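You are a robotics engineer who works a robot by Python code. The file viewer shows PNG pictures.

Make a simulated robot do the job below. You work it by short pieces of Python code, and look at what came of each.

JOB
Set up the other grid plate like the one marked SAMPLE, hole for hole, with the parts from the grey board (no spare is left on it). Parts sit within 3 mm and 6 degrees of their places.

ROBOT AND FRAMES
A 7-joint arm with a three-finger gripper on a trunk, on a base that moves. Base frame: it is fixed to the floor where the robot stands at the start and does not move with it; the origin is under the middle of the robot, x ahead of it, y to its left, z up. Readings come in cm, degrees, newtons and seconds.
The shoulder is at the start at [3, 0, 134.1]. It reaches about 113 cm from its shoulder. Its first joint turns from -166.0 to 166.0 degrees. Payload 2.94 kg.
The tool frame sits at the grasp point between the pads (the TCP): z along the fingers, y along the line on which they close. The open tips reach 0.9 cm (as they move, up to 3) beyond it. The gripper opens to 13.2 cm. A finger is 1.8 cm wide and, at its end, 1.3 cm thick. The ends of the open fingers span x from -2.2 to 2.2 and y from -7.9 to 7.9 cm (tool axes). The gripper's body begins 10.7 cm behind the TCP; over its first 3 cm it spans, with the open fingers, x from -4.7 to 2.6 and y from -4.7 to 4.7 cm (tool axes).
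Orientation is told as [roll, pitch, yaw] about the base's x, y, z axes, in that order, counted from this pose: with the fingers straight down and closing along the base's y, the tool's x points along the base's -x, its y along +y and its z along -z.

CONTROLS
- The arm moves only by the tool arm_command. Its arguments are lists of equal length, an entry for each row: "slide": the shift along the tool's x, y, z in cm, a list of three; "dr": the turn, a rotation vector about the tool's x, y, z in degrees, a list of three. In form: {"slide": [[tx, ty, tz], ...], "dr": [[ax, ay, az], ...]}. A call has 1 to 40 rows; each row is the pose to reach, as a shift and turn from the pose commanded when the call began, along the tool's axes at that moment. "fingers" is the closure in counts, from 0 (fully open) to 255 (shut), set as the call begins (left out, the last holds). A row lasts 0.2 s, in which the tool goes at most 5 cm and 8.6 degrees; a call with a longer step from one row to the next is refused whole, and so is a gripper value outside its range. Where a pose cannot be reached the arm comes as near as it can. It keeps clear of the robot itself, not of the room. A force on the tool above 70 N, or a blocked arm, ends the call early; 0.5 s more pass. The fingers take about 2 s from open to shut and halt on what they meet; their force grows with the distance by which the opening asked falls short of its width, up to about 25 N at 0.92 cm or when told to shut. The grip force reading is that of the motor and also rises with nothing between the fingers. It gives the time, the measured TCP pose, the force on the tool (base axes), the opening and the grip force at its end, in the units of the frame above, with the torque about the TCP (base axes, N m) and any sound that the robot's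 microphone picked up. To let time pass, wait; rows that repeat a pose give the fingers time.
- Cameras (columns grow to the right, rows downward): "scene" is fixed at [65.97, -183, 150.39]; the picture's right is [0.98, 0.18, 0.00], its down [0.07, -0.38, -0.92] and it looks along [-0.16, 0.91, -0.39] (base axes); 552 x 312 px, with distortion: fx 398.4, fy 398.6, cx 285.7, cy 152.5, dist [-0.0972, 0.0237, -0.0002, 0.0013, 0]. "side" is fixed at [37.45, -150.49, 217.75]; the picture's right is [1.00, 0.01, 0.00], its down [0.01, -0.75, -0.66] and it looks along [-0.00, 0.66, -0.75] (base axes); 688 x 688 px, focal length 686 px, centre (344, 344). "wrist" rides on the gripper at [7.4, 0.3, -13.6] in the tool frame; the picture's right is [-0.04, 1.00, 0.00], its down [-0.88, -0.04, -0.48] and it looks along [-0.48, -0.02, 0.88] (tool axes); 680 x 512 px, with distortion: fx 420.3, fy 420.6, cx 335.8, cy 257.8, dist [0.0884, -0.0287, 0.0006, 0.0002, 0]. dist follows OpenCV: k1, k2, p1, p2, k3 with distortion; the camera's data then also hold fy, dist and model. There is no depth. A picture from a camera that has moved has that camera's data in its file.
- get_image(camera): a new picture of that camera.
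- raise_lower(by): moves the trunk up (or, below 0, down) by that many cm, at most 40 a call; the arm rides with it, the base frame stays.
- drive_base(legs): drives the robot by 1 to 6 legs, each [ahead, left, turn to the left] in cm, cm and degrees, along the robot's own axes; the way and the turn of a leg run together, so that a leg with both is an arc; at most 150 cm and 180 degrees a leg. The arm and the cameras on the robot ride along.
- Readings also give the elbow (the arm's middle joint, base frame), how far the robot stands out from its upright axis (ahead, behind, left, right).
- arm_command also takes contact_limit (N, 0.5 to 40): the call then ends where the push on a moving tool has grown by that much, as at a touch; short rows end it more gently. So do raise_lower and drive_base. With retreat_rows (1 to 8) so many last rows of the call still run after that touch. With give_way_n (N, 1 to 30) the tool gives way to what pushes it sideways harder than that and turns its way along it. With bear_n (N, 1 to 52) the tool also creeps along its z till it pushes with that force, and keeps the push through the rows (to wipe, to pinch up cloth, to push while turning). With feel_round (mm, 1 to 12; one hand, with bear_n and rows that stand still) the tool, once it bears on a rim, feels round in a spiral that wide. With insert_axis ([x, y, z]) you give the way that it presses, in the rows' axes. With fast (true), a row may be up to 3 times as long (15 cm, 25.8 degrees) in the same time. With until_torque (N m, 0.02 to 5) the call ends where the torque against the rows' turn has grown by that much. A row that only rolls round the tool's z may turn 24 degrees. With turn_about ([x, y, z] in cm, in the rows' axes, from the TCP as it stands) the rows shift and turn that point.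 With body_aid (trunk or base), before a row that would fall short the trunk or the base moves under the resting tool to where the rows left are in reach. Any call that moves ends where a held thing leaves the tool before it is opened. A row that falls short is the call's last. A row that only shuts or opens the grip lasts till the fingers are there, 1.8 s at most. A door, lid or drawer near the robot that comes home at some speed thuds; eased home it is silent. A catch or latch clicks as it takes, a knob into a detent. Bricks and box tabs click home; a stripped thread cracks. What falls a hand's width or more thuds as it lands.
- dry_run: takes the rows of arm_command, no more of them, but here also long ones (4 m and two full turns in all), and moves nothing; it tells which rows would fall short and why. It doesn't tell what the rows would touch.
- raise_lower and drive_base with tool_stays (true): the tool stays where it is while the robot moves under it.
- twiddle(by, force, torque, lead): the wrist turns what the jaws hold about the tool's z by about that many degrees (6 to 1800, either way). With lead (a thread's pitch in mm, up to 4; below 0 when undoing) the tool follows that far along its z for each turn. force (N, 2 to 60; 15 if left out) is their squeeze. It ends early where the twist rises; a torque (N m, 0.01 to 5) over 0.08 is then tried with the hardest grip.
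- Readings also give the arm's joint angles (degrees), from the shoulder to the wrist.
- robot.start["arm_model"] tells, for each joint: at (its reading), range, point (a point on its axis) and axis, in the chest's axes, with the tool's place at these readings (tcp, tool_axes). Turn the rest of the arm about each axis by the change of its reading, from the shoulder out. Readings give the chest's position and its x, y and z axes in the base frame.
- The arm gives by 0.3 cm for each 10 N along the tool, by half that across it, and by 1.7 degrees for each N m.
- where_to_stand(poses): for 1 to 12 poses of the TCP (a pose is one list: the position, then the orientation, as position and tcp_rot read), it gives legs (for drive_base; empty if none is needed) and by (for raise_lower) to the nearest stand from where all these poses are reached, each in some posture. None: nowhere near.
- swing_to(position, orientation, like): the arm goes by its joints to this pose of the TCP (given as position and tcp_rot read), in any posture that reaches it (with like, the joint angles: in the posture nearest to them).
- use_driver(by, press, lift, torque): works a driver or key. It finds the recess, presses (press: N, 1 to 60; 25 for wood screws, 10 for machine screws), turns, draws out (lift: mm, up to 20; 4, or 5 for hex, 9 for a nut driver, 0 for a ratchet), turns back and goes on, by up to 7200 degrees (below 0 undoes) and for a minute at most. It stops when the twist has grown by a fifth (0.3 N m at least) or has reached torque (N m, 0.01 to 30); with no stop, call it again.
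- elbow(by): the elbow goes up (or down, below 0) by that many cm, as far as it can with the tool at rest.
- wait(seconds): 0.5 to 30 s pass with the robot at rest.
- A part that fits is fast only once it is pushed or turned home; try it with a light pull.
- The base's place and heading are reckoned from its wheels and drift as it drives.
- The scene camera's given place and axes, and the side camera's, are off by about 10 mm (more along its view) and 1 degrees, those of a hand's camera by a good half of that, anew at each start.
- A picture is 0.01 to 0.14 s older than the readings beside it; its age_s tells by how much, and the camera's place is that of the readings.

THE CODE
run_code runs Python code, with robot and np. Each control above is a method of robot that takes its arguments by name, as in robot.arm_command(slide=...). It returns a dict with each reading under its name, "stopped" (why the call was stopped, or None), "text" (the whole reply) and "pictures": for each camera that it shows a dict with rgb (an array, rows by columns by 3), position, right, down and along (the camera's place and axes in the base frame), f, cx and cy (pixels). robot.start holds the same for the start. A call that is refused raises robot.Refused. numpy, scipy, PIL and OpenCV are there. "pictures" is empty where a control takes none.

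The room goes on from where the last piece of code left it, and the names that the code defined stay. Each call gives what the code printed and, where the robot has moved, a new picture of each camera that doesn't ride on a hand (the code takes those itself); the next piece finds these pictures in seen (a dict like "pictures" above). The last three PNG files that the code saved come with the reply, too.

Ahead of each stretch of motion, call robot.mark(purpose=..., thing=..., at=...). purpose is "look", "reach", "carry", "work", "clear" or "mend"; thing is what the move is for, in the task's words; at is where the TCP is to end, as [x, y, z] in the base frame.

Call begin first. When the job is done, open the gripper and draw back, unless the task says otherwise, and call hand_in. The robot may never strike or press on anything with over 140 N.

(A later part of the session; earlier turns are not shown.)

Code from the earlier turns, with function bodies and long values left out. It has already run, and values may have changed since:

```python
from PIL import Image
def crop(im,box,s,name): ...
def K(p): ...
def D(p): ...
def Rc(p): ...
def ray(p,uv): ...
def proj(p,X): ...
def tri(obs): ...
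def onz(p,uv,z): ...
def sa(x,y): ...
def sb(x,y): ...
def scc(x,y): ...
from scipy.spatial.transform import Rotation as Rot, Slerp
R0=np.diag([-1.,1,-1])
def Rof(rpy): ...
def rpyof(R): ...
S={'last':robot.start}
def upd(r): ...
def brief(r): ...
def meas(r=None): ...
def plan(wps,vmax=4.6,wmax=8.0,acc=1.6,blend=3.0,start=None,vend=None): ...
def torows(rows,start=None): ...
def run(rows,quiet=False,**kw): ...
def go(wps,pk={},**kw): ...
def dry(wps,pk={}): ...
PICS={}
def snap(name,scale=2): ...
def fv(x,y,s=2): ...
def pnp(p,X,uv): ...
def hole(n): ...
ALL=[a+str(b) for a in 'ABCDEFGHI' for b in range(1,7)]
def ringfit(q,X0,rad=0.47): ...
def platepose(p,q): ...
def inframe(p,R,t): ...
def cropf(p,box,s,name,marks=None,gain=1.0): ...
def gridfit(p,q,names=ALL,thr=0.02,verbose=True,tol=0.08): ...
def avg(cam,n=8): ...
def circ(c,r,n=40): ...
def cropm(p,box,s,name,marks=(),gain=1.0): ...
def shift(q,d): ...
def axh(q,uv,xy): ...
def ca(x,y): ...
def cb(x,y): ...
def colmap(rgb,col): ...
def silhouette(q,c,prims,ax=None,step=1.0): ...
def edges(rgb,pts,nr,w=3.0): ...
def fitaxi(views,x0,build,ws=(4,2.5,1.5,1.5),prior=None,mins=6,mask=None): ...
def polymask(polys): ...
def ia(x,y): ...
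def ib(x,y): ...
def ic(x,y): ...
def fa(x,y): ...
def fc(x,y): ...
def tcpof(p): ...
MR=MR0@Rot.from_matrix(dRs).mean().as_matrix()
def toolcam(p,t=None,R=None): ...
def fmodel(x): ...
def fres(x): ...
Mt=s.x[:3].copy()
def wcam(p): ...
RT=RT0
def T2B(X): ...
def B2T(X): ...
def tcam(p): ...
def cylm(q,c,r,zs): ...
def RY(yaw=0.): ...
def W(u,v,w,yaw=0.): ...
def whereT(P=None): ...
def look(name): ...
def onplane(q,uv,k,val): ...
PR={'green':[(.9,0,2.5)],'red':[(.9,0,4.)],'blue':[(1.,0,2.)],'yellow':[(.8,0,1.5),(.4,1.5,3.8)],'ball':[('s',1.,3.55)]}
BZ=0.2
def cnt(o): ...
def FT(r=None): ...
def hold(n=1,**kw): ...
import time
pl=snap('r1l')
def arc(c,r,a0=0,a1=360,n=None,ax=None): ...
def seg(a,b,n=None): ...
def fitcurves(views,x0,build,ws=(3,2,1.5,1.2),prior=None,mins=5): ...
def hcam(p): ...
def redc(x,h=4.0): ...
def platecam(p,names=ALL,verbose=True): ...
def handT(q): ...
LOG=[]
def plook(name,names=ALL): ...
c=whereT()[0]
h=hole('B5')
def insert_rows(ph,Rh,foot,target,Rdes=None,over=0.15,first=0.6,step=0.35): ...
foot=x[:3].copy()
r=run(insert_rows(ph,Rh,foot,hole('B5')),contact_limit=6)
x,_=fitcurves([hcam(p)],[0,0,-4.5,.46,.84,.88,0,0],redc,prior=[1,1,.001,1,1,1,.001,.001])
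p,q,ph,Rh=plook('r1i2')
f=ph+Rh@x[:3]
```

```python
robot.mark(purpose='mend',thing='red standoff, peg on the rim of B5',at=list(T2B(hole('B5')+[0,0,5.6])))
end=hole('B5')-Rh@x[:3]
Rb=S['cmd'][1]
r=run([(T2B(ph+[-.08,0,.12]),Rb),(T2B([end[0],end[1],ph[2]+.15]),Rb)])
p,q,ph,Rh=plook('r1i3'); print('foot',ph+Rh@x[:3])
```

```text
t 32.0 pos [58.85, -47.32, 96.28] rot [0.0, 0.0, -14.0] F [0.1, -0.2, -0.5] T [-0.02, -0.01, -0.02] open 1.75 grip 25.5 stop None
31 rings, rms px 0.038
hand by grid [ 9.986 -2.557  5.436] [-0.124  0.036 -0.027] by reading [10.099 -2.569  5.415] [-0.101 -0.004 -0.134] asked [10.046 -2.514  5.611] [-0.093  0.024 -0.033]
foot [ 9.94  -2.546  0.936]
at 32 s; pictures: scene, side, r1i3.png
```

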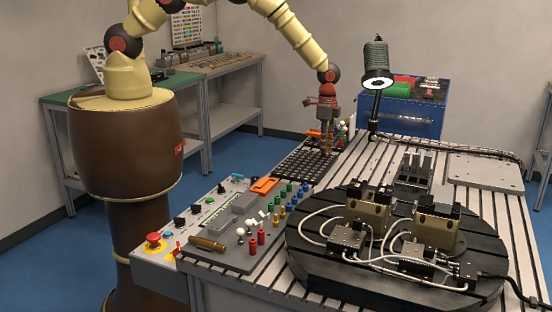

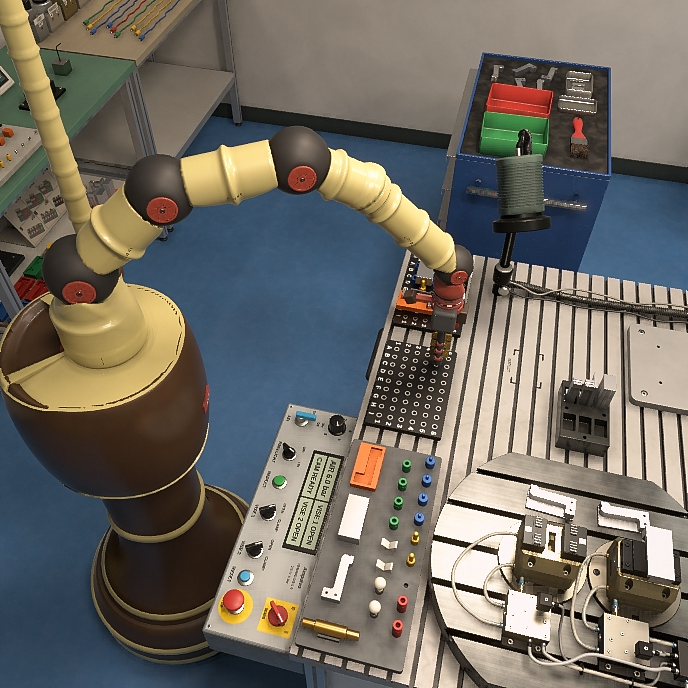

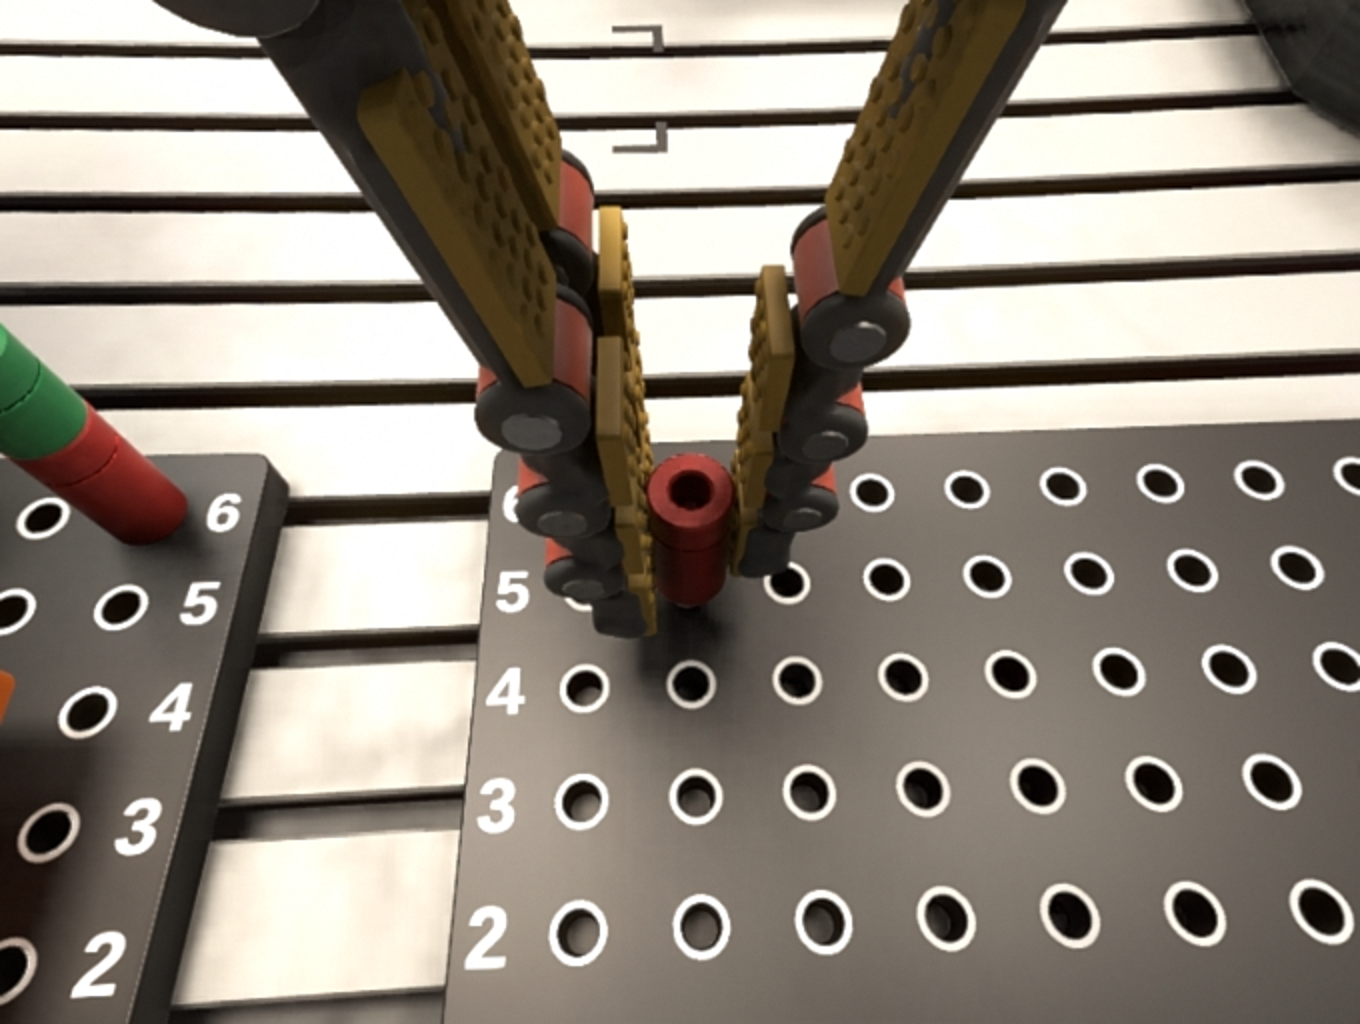

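```python
robot.mark(purpose='carry',thing='red standoff into B5',at=list(T2B(hole('B5')+[0,0,4.5])))
Rb=S['cmd'][1]
rows=[(T2B(ph+[.02,.03,-d]),Rb) for d in np.arange(0.2,1.25,0.2)]
r=run(rows,contact_limit=8); print(r['text'])
p,q,ph,Rh=plook('r1i4')
x,_=fitcurves([hcam(p)],[0,0,-4.5,.46,.84,.88,0,0],redc,prior=[1,1,.001,1,1,1,.001,.001]);print(x,_, 'foot',ph+Rh@x[:3])
```

```text
t 33.6 pos [58.9, -47.43, 95.44] rot [0.1, -0.1, -14.0] F [1.5, -1.1, 3.8] T [-0.02, -0.02, 0.02] open 1.75 grip 25.2 stop None
time: 33.6
position: [58.9, -47.43, 95.44]
tcp_rot: [0.1, -0.1, -14.0]
contact_force: [1.5, -1.1, 3.8]
ft_torque: [-0.02, -0.02, 0.02]
opening: 1.75
grip_force: 25.2
joint angles: [-12.2, 49.2, 23.9, 65.8, -0.1, 40.6, 25.4]
elbow: [28.32, -53.34, 151.42]
joints allow a turn about the tool's z of: [140.0, -190.0]
trunk travel left (down, up): [-40.5, 13.5]
robot x, y, heading: [-13.31, -61.05, -0.8]
stands out: [78.0, 27.0, 27.0, 27.0]
chest position: [-12.6, -61.0, 134.0]
chest axes: [[0.9999, -0.0149, -0.0062], [0.0149, 0.9999, -0.0022], [0.0062, 0.0021, 1.0]]
30 rings, rms px 0.042
hand by grid [ 9.96  -2.552  4.563] [ 0.029 -0.046 -0.04 ] by reading [ 9.935 -2.603  4.435] [-0.143 -0.087  0.033] asked [10.006 -2.527  4.236] [-0.124  0.036 -0.027]
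[-0.045  0.022 -4.5    0.46   0.841  0.874 -0.    -0.   ] (128, 136, 0.16) foot [ 9.918 -2.528  0.063]
at 34 s; pictures: scene, side, r1i4.png
```

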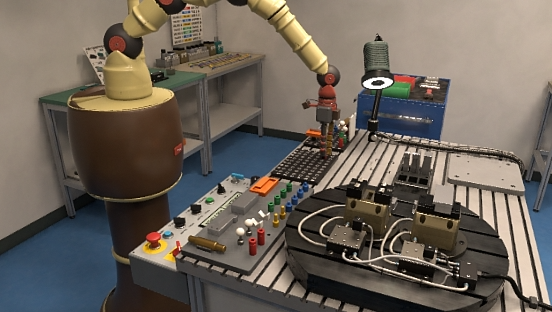

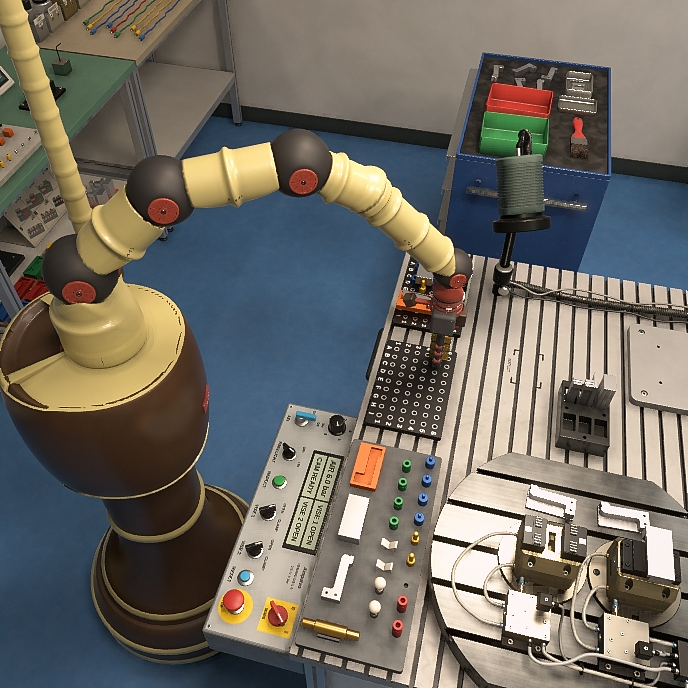

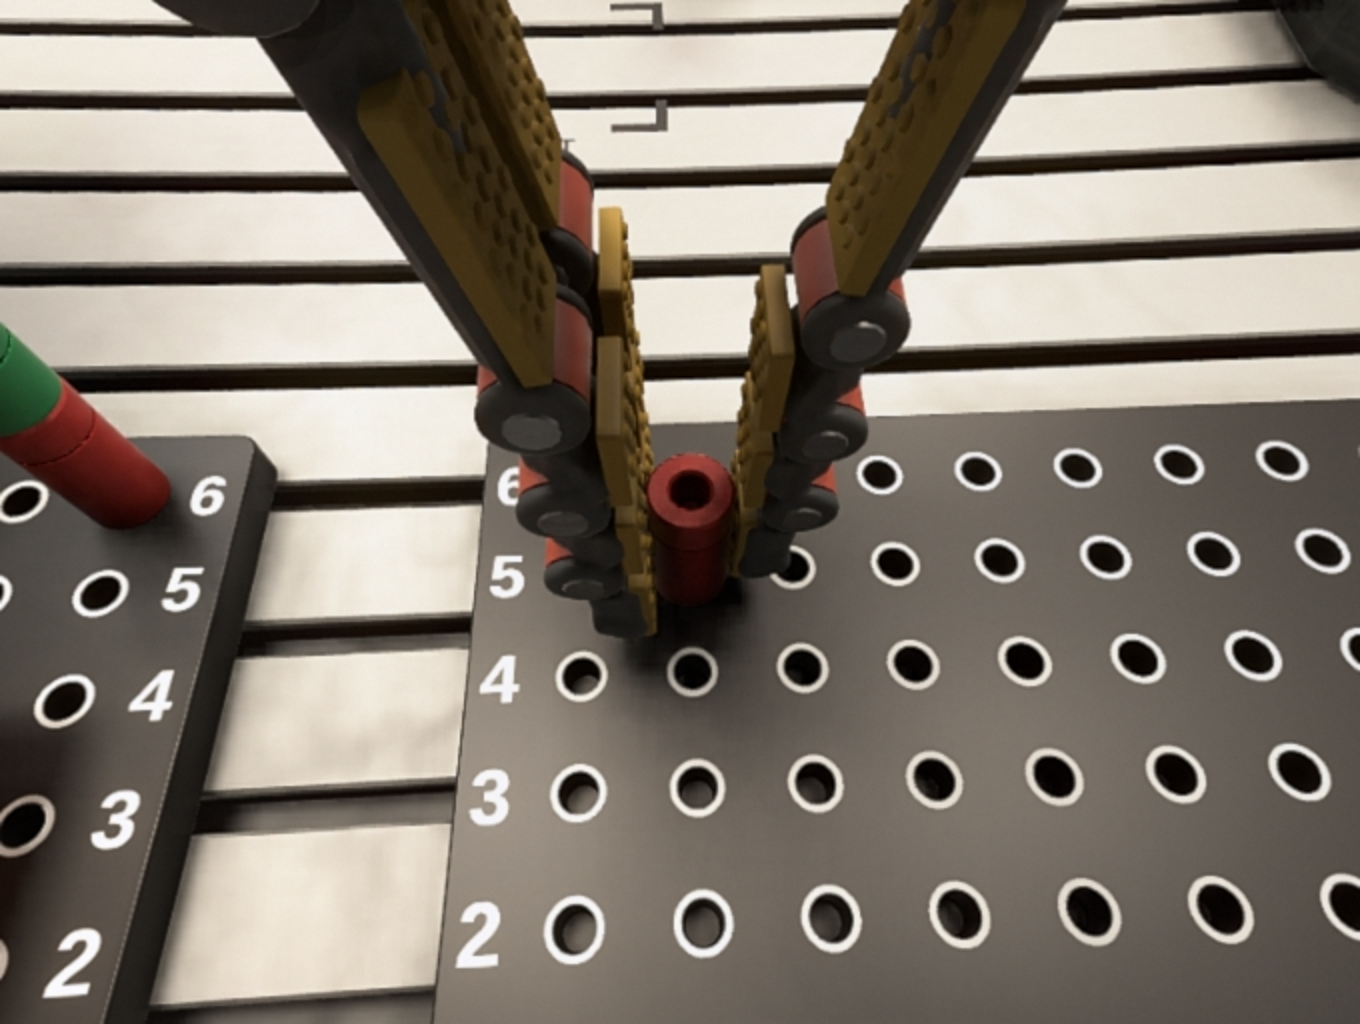

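```python
robot.mark(purpose='work',thing='press the red standoff home in B5 and try it',at=list(T2B(hole('B5')+[0,0,4.5])))
P,Rb=S['cmd']
r=run([(P-[0,0,d],Rb) for d in (0.15,0.3,0.45)],contact_limit=16); print(r['text'].split('joint')[0], [l for l in r['text'].split('\n') if 'sound' in l])
p,q,ph,Rh=plook('r1i5')
x,_=fitcurves([hcam(p)],[0,0,-4.56,.46,.84,.88,0,0],redc,prior=[1,1,.001,1,1,1,.001,.001]);print(x,_, 'foot',ph+Rh@x[:3])
print(r.keys())
```

```text
t 34.6 pos [58.92, -47.43, 95.44] rot [0.1, 0.1, -14.0] F [-3.7, -0.3, 14.2] T [0.0, 0.16, -0.01] open 1.75 grip 24.8 stop None
time: 34.6
position: [58.92, -47.43, 95.44]
tcp_rot: [0.1, 0.1, -14.0]
contact_force: [-3.7, -0.3, 14.2]
ft_torque: [0.0, 0.16, -0.01]
opening: 1.75
grip_force: 24.8
 []
30 rings, rms px 0.041
hand by grid [ 9.976 -2.546  4.557] [-0.004  0.105 -0.014] by reading [ 9.943 -2.589  4.394] [-0.074  0.079 -0.074] asked [ 9.96  -2.552  4.113] [ 0.029 -0.046 -0.04 ]
[-0.006  0.02  -4.56   0.462  0.846  0.886 -0.    -0.   ] (132, 137, 0.15) foot [ 9.961 -2.526 -0.003]
dict_keys(['stopped', 'text', 'time', 'position', 'tcp_rot', 'contact_force', 'ft_torque', 'opening', 'grip_force', 'joint angles', 'elbow', "joints allow a turn about the tool's z of", 'trunk travel left (down, up)', 'robot x, y, heading', 'stands out', 'chest position', 'chest axes', 'pictures'])
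at 35 s; pictures: scene, side, r1i5.png
```

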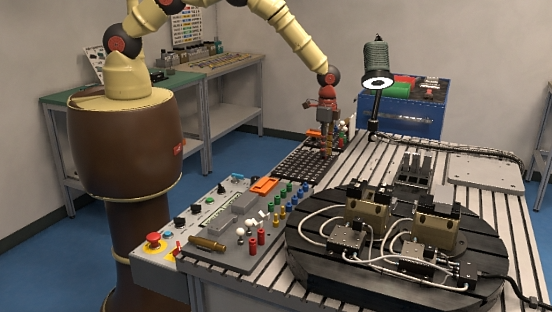

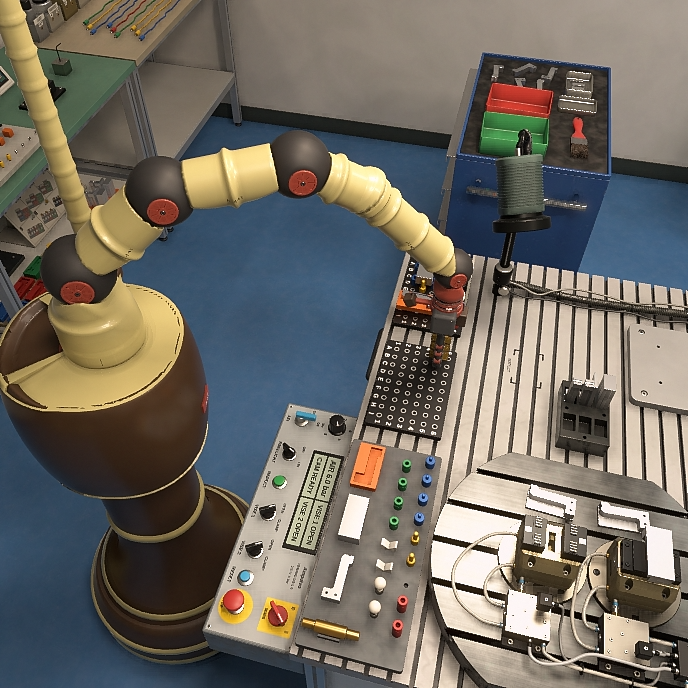

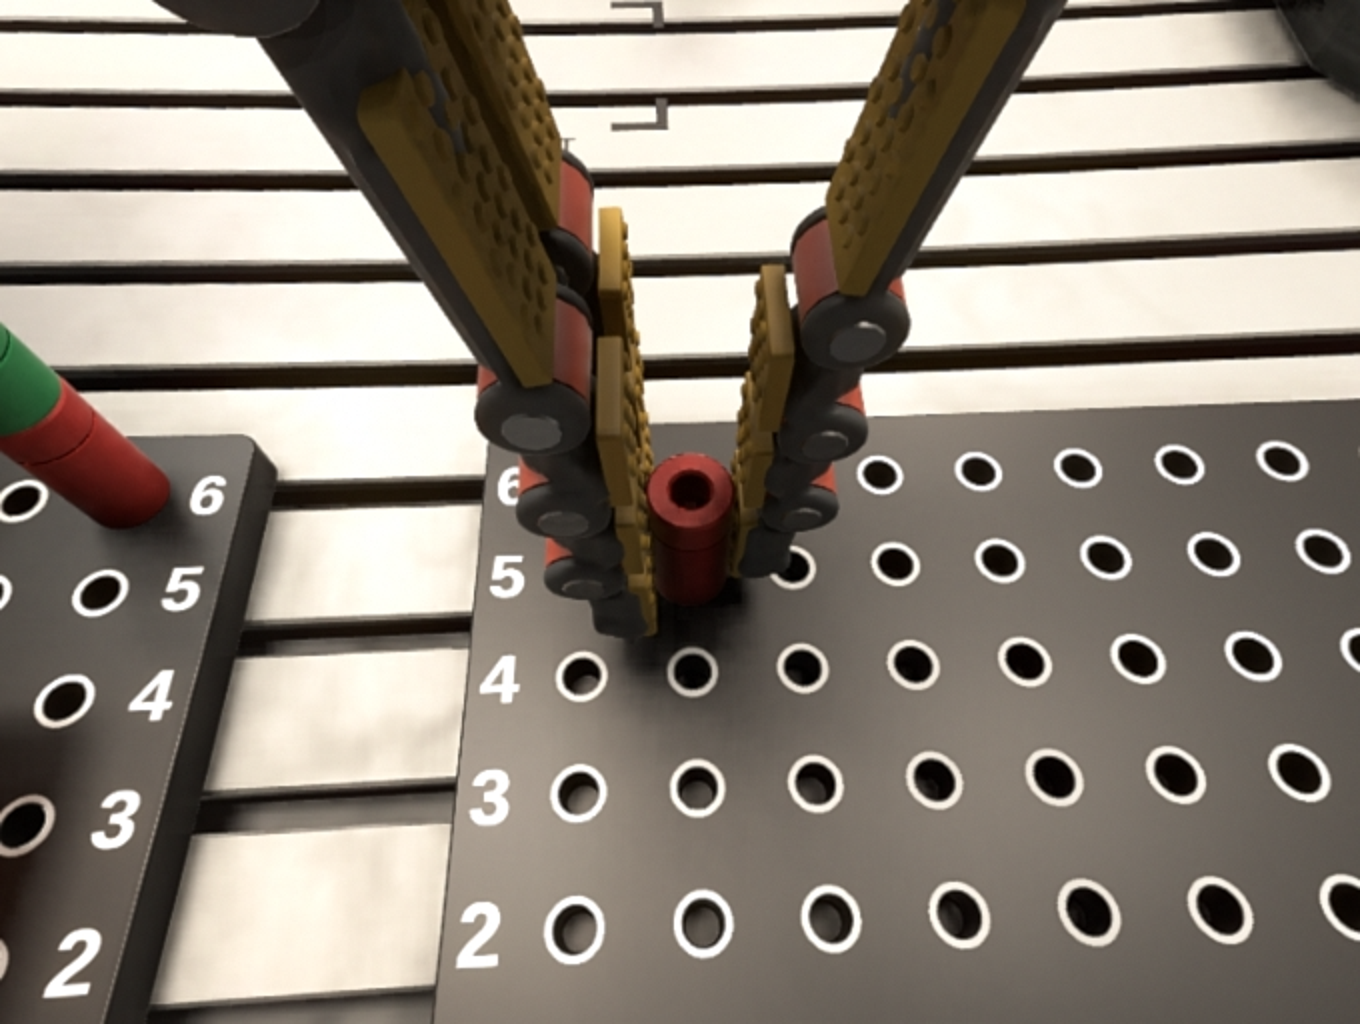

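```python
P,Rb=S['cmd']
r=run([(P+[0,0,d],Rb) for d in (0.3,0.6,0.85,1.0,1.0,1.0)]); print(r.get('mean force'))
p,q,ph,Rh=plook('r1i6')
x,_=fitcurves([hcam(p)],[0,0,-4.56,.46,.84,.88,0,0],redc,prior=[1,1,.001,1,1,1,.001,.001]);print(x,_, 'foot',ph+Rh@x[:3])
```

```text
t 35.9 pos [58.88, -47.37, 95.79] rot [0.1, -0.1, -14.0] F [2.0, 2.2, -1.4] T [0.11, -0.04, 0.0] open 1.75 grip 25.3 stop None
[1.36, 1.62, -0.87]
30 rings, rms px 0.034
hand by grid [ 9.96  -2.555  4.837] [ 0.05  -0.038 -0.026] by reading [ 9.954 -2.48   4.77 ] [ 0.029 -0.127  0.016] asked [ 9.976 -2.546  5.557] [-0.004  0.105 -0.014]
[-0.007  0.023 -4.56   0.461  0.844  0.889 -0.    -0.   ] (133, 139, 0.13) foot [ 9.956 -2.528  0.277]
at 36 s; pictures: scene, side, r1i6.png
```

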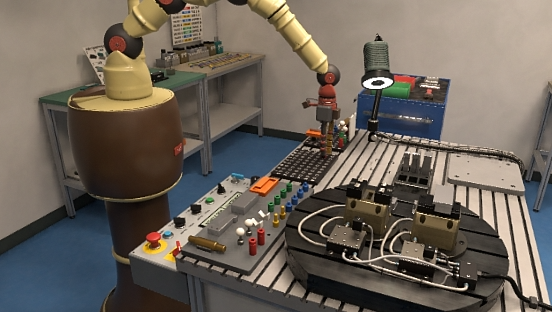

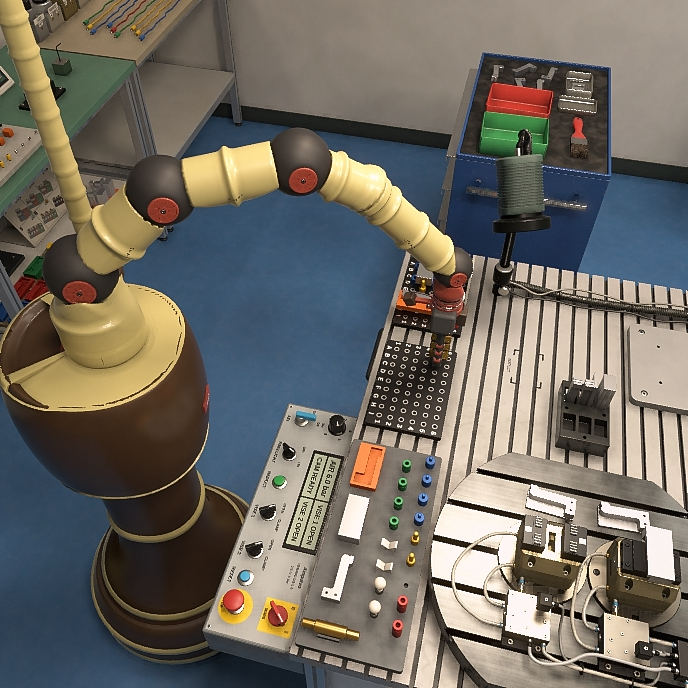

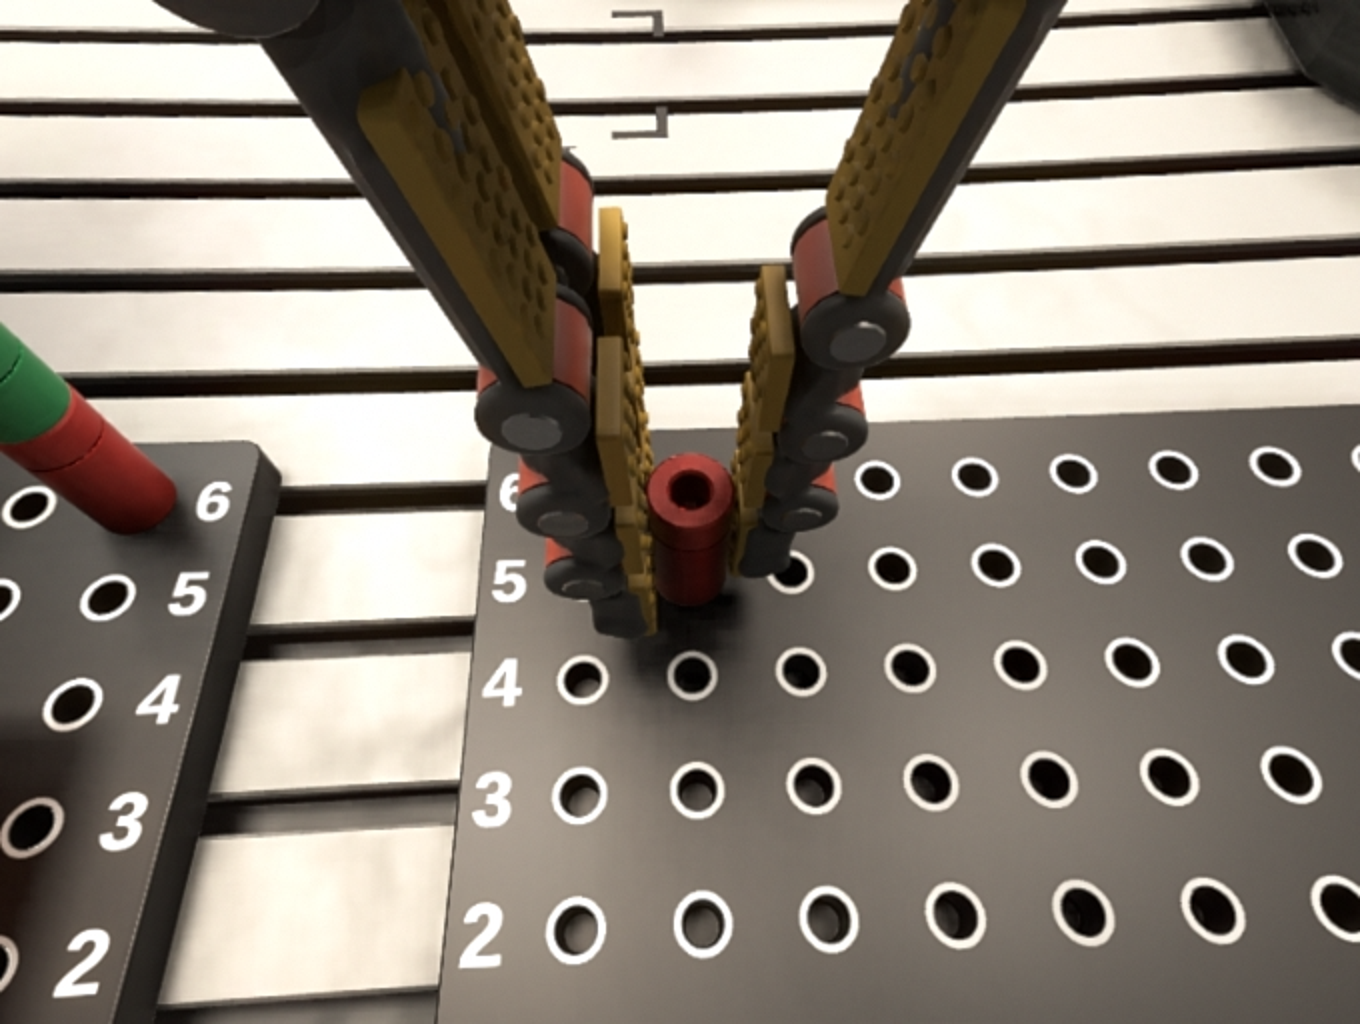

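```python
P,Rb=S['cmd']
r=run([(P+RT@[.01,0,0]-[0,0,d],Rb) for d in (0.2,0.4,0.55)],contact_limit=8)
p,q,ph,Rh=plook('r1i7'); print('foot',ph+Rh@x[:3])
robot.mark(purpose='clear',thing='red standoff in B5',at=list(T2B([10,-2.5,8.5])))
r=hold(1,fingers=cnt(3.0))
BP={'b1':(13.05,-30.1),'b2':(13.05,-34.5),'b3':(13.05,-38.9),'b4':(13.05,-43.3),'y1':(13.05,-47.7),'y2':(13.05,-52.1),'r2':(13.05,-60.87),'r3':(13.05,-65.27),
    'g1':(8.45,-32.3),'g2':(8.45,-36.7),'g3':(8.45,-41.1),'g4':(8.45,-45.5),'v1':(8.45,-49.9),'v2':(8.45,-54.3),'ball1':(8.45,-58.67),'ball2':(8.45,-63.07)}
robot.mark(purpose='reach',thing='blue rest pin for B1',at=list(T2B([*BP['b1'],3.65])))
r=go([W(ph[0],ph[1],9.5),W(*BP['b1'],9.5),W(*BP['b1'],7.0)],pk=dict(blend=[1.8,2]))
time.sleep(.3); p=look('b1h')
```

```text
t 36.8 pos [58.91, -47.32, 95.55] rot [0.1, 0.0, -14.0] F [1.5, 1.8, 3.6] T [0.06, -0.06, -0.03] open 1.75 grip 24.9 stop None
30 rings, rms px 0.042
hand by grid [ 9.965 -2.551  4.561] [ 0.033 -0.013 -0.035] by reading [ 9.942 -2.66   4.581] [-0.025 -0.138 -0.136] asked [ 9.97  -2.555  4.287] [ 0.05  -0.038 -0.026]
foot [ 9.959 -2.526  0.001]
t 38.1 pos [58.92, -47.32, 95.55] rot [-0.2, 0.1, -14.2] F [-0.4, 0.0, 0.2] T [-0.02, -0.01, -0.02] open 2.99 grip 0.1 stop None
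t 41.5 pos [55.08, -74.8, 97.81] rot [-0.1, -0.1, -14.0] F [-0.7, 0.6, -0.2] T [0.0, -0.01, 0.02] open 2.99 grip 0.1 stop None
TCP in T [ 13.034 -30.009   6.799] [-0.128 -0.039  0.017] | end-of-move reading [ 13.059 -30.067   6.933] [-0.1  -0.1   0.08]
at 41 s; pictures: scene, side, r1i7.png, b1h.png
```

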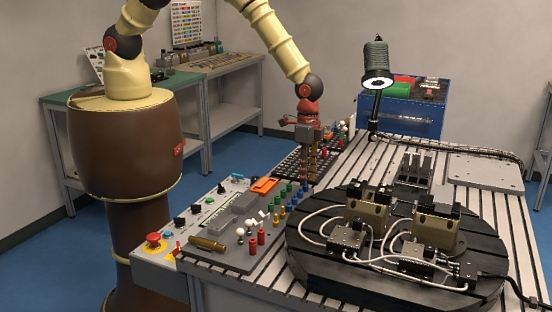

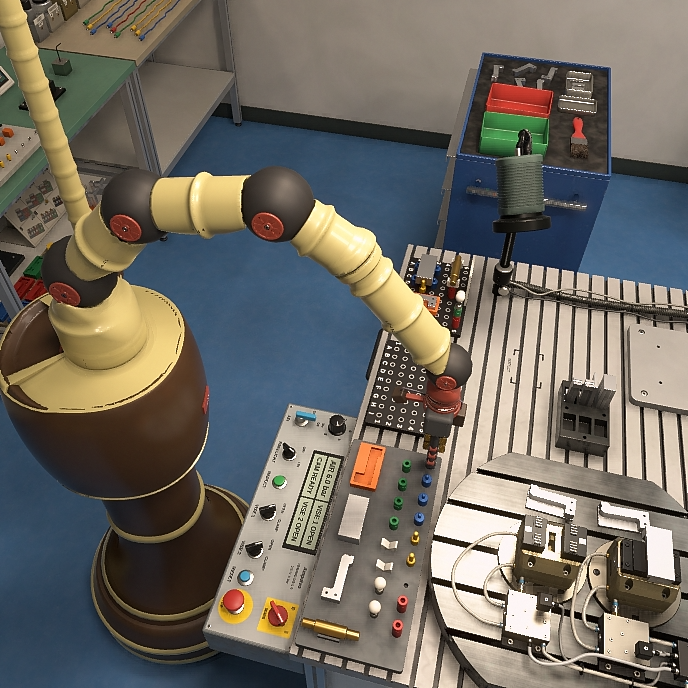

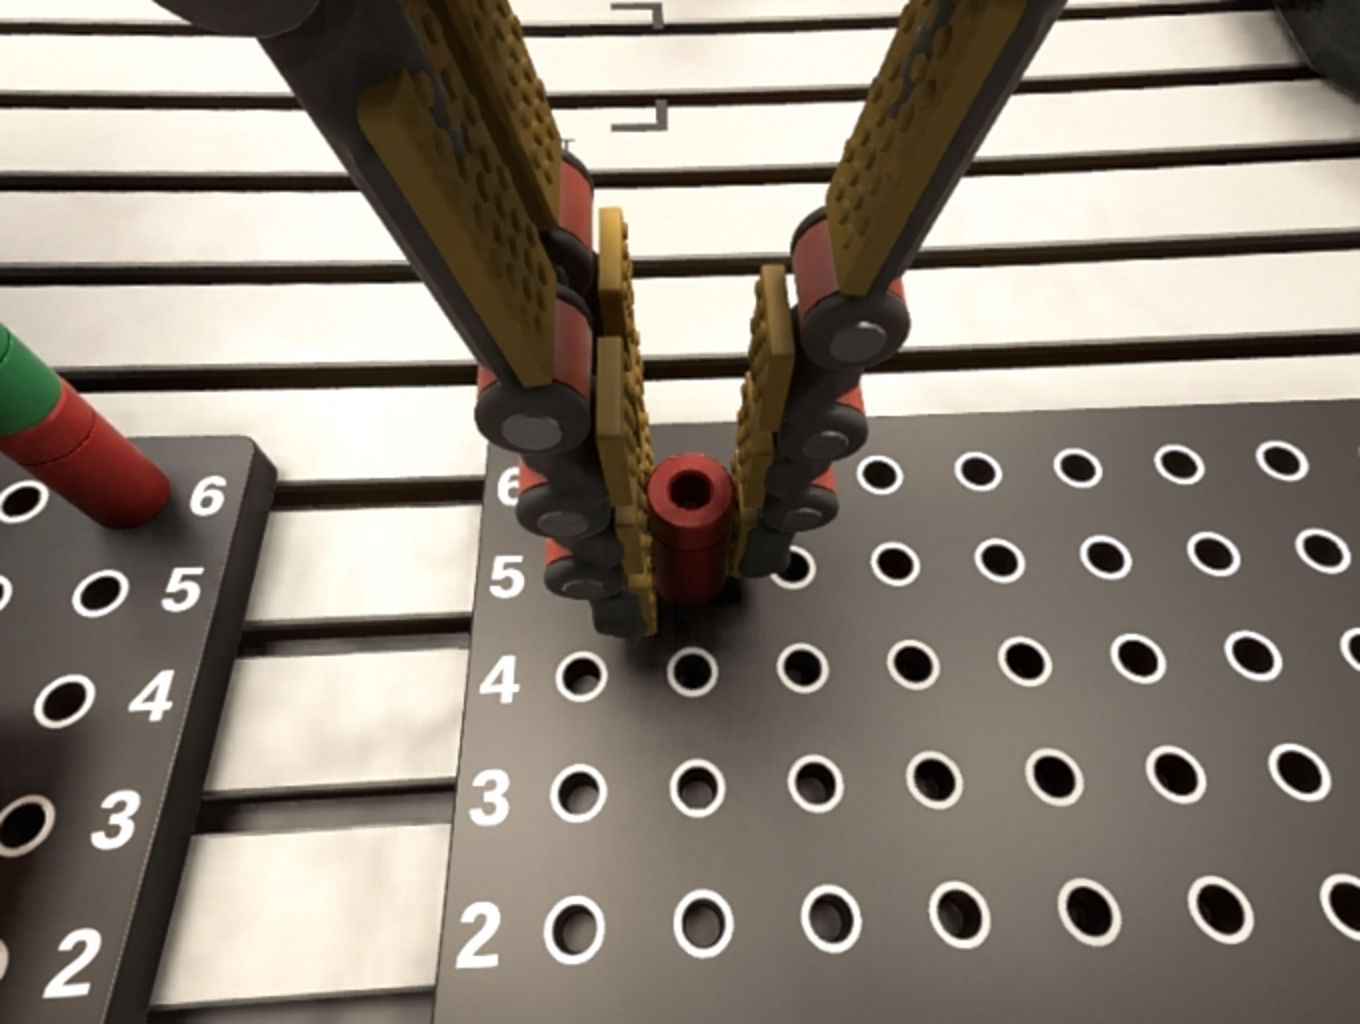

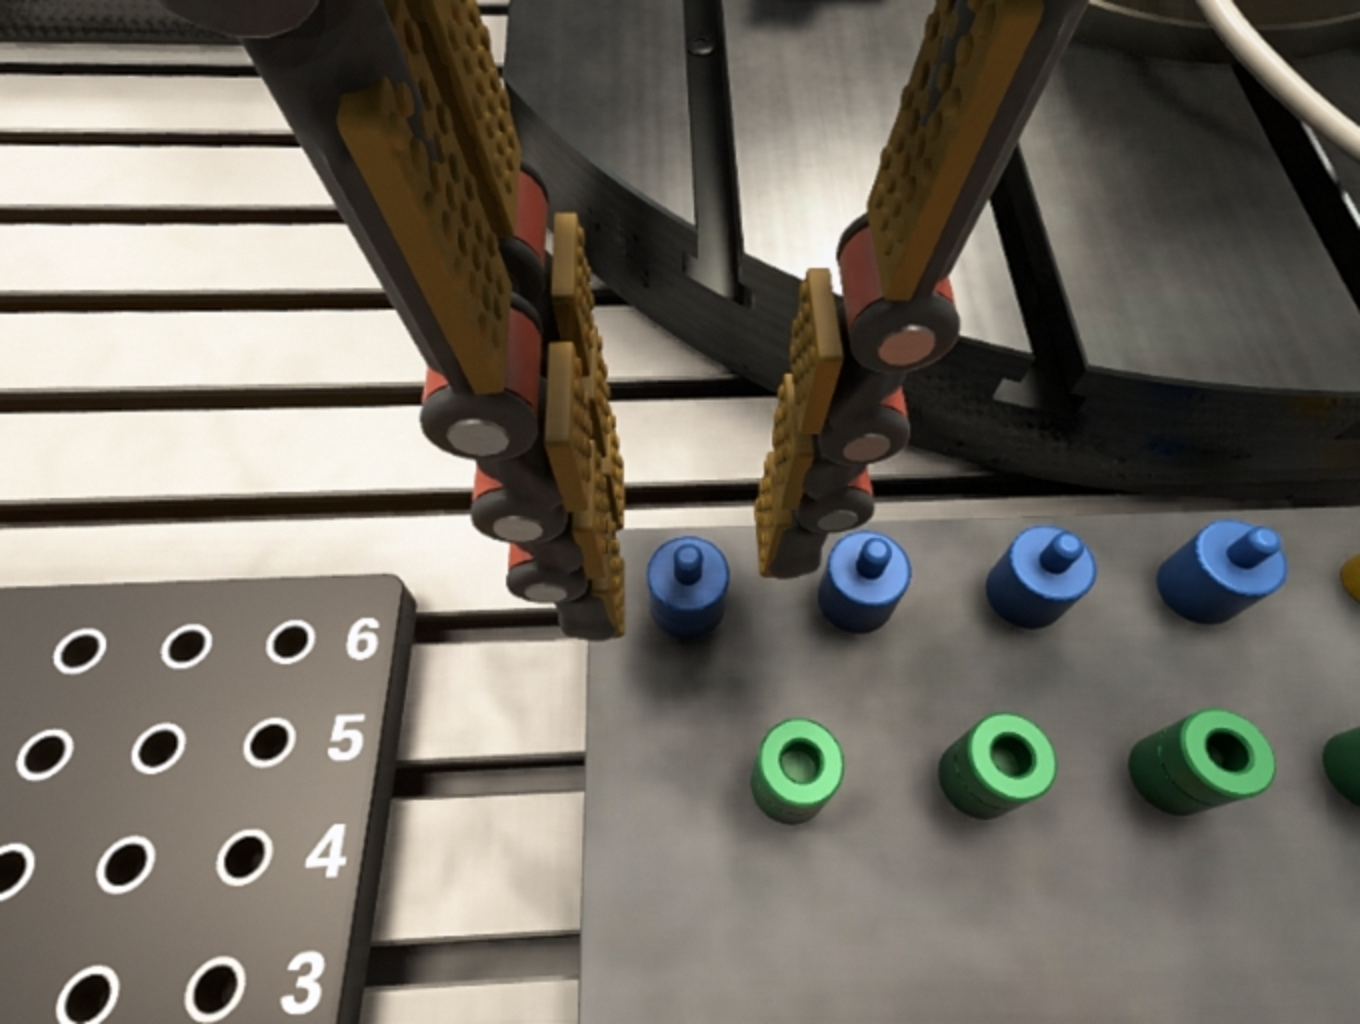

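```python
p,q,ph,Rh=plook('b1h')
def fitboard(q,col,xy,z=BZ,ws=(3,2,1.5,1.5)):
    def bld(x): return (np.r_[x[:2],z],[(a[0]+x[2],a[1],a[2]) if a[0]!='s' else ('s',a[1]+x[2],a[2]) for a in PR[col]],None)
    return fitaxi([q],list(xy)+[0.],bld,ws=ws,prior=[1,1,.1])
def colof(n): return {'b':'blue','y':'yellow','r':'red','g':'green'}[n[0]] if not n.startswith('ball') else 'ball'
for n in ['b1','b2','b3','b4','g1','g2','g3']: print(n,fitboard(q,colof(n),BP[n]),fitboard(tcam(p),colof(n),BP[n])[0])
def bluec(x):
    c=x[:3]; t=c+[0,0,x[5]]
    return [arc(t,x[3],100,260,n=44),arc(t,x[3],-55,55,n=30),arc(c,x[4],125,235,n=28)]
print(fitcurves([q],[13.05,-30.1,BZ,.97,.99,2],bluec,prior=[1,1,.001,1,.001,1]))
```

```text
9 rings, rms px 0.024
hand by grid [ 13.03  -30.142   6.809] [-0.092 -0.049  0.053] by reading [ 13.034 -30.009   6.799] [-0.128 -0.039  0.017] asked [ 13.034 -30.009   6.799] [-0.128 -0.039  0.017]
b1 (array([ 13.043, -30.103,  -0.014]), (69, 76, 0.15)) [ 13.042 -29.972  -0.014]
b2 (array([ 13.015, -34.456,  -0.063]), (72, 90, 0.31)) [ 13.002 -34.386  -0.054]
b3 (array([ 12.999, -38.887,  -0.041]), (71, 96, 0.36)) [ 12.996 -38.755  -0.041]
b4 (array([ 13.051, -43.314,  -0.013]), (89, 114, 0.11)) [ 13.045 -43.184  -0.013]
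g1 (array([  8.41 , -32.285,  -0.047]), (71, 89, 0.27)) [  8.407 -32.158  -0.045]
g2 (array([  8.453, -36.659,  -0.045]), (81, 98, 0.22)) [  8.408 -36.545  -0.041]
g3 (array([  8.423, -41.027,  -0.016]), (102, 122, 0.14)) [  8.45  -40.986  -0.008]
(array([ 13.055, -30.101,   0.2  ,   0.965,   0.99 ,   2.014]), (88, 92, 0.11))
at 41 s; pictures: b1h.png
```

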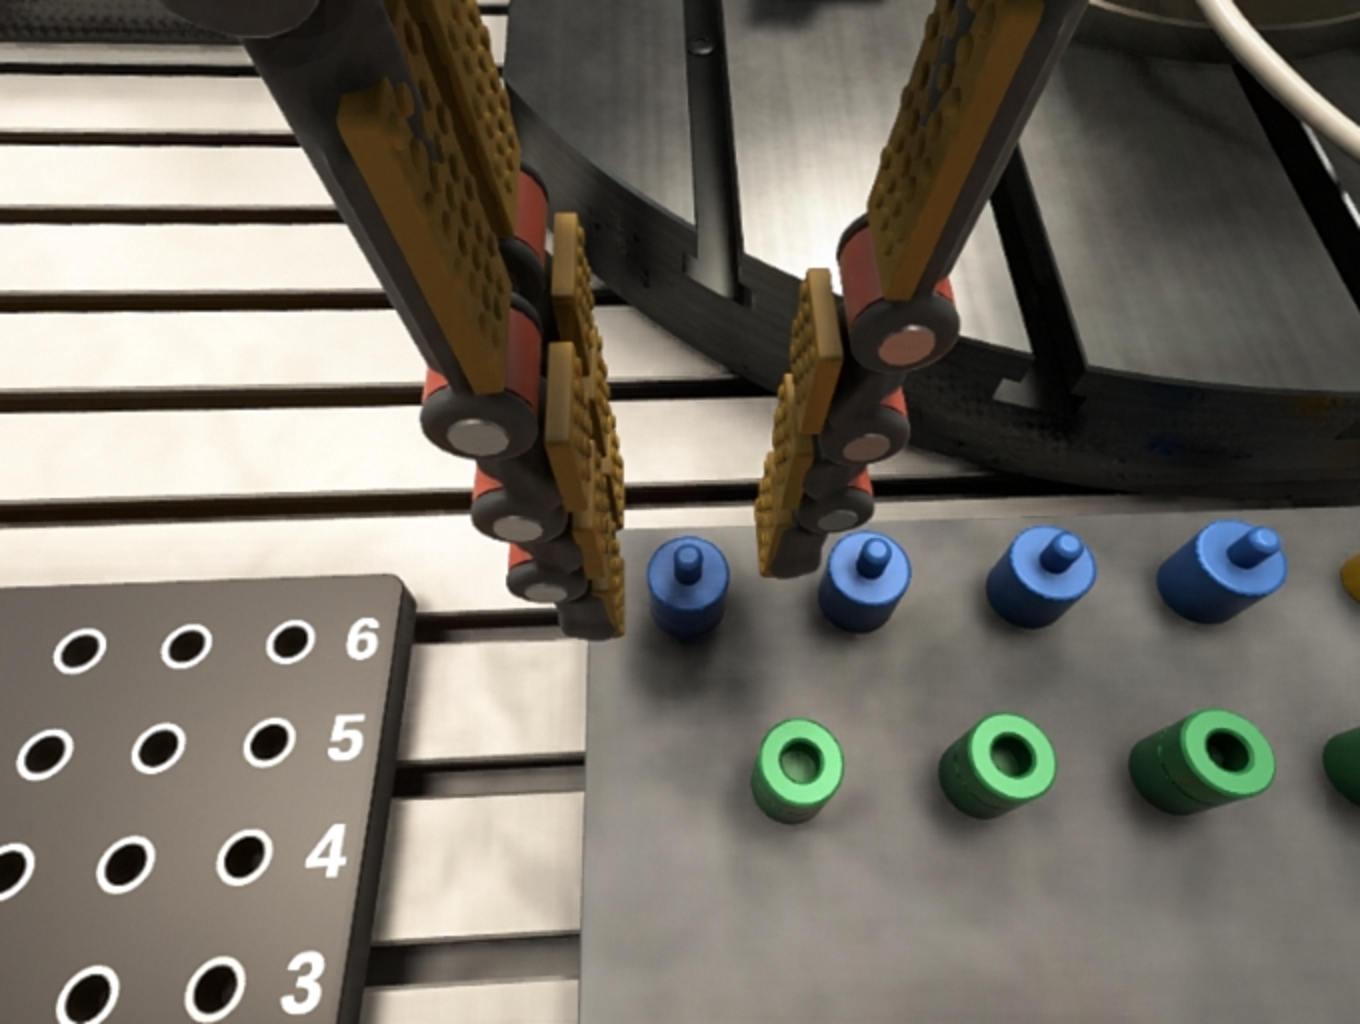

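```python
def snap(name,scale=2,save=False):
    p=robot.get_image(camera='wrist')['pictures']['wrist']
    p=dict(p); p['tcp']=meas(); p['opening']=S['last']['opening']; PICS[name]=p
    if save: show(p,name)
    return p
def show(p,name='w',scale=2): Image.fromarray(p['rgb'][::-1,::-1]).resize((680*scale,512*scale),Image.BICUBIC).save(name+'.png')
def m_tube(h):
    return lambda c,e: [arc(c+[0,0,h],.46+e[0],n=50),arc(c+[0,0,h],.84+e[1],100,260,n=40),arc(c+[0,0,h],.84+e[1],-50,50,n=24),arc(c,.88+e[2],130,230,n=25)]
MOD={'red':m_tube(4.),'green':m_tube(2.5),
 'blue':lambda c,e:[arc(c+[0,0,2.01],.965+e[1],105,255,n=44),arc(c+[0,0,2.01],.965+e[1],-55,55,n=30),arc(c,.99+e[2],130,230,n=28)]}
def fitpart(q,col,c0,ws=(3,2,1.5,1.2)):
    x,st=fitcurves([q],[c0[0],c0[1],0,0,0],lambda x:MOD[col](np.r_[x[:2],c0[2]],x[2:]),ws=ws,prior=[1,1,.03,.03,.03])
    return np.r_[x[:2],c0[2]],x[2:],st
def grasp(g,yaw=0.,close=255,name='g',fingers=None):
    c=whereT()[0]; kw={} if fingers is None else dict(fingers=fingers)
    go([W(g[0],g[1],c[2]-min(1.0,(c[2]-g[2])/2),yaw),W(*g,yaw)],pk=dict(vmax=1.6,acc=.8,blend=.5),quiet=True,**kw)
    z=[B2T(meas()[0])[2]]
    r=hold(1,fingers=close,quiet=True); z.append(B2T(meas()[0])[2]); time.sleep(.1)
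    p=snap(name); z.append(whereT(tcpof(p))[0][2])
    print('grip: open',r['opening'],'force',r['grip_force'],'F',np.array(r.get('mean force',r['contact_force']))@RT,'z readings',np.array(z),'asked',g[2])
    return p,np.mean(z+[g[2]])
def carry(target,foot,top,hover=1.35,yaw=0.,via=()):
    c=whereT()[0]; y0=whereT()[1][2]
    e=np.array(target,float)-Rot.from_euler('z',yaw,degrees=True).apply(foot)
    wps=[W(c[0],c[1],top,y0)]+list(via)+[W(e[0],e[1],top,yaw),W(e[0],e[1],e[2]+hover,yaw)]
    up=top-c[2]; dn=top-e[2]-hover
    return go(wps,pk=dict(blend=[min(2.0,up/3)]+[5]*len(via)+[min(3,dn/2)],acc=1.3),quiet=True)
robot.mark(purpose='reach',thing='blue rest pin for B1',at=list(T2B([13.05,-30.12,3.65])))
p,z=grasp([13.05,-30.12,3.65],name='b1g')
q=platecam(p); ph,Rh=handT(q); print('hand by grid',ph)
foot,e,st=fitpart(hcam(p),'blue',[0,0,BZ-ph[2]]); print(foot,e,st)
robot.mark(purpose='carry',thing='blue rest pin to B1',at=list(T2B(hole('B1')-foot)))
S['cmd']=(T2B(ph),RT@Rh@R0)
carry(hole('B1'),foot,9.0)
p,q,ph,Rh=plook('b1p')
foot,e,st=fitpart(hcam(p),'blue',foot); print(foot,e,st,'foot at',ph+Rh@foot)
show(p)
```

```text
grip: open 1.97 force 24.8 F [-0.441 -0.008  1.27 ] z readings [3.643 3.683 3.563] asked 3.65
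5 rings, rms px 0.004
hand by grid [ 13.166 -30.145   3.554]
[-0.115  0.013 -3.354] [ 0.    -0.005  0.009] (70, 87, 0.2)
30 rings, rms px 0.023
hand by grid [-0.002 -2.36   4.714] [-0.094  0.073  0.075] by reading [-0.017 -2.334  4.723] [-0.066  0.007  0.025] asked [ 0.115 -2.513  4.704] [0. 0. 0.]
[-0.122  0.008 -3.354] [ 0.    -0.008  0.016] (67, 100, 0.29) foot at [-0.129 -2.358  1.36 ]
at 47 s; pictures: scene, side, w.png
```

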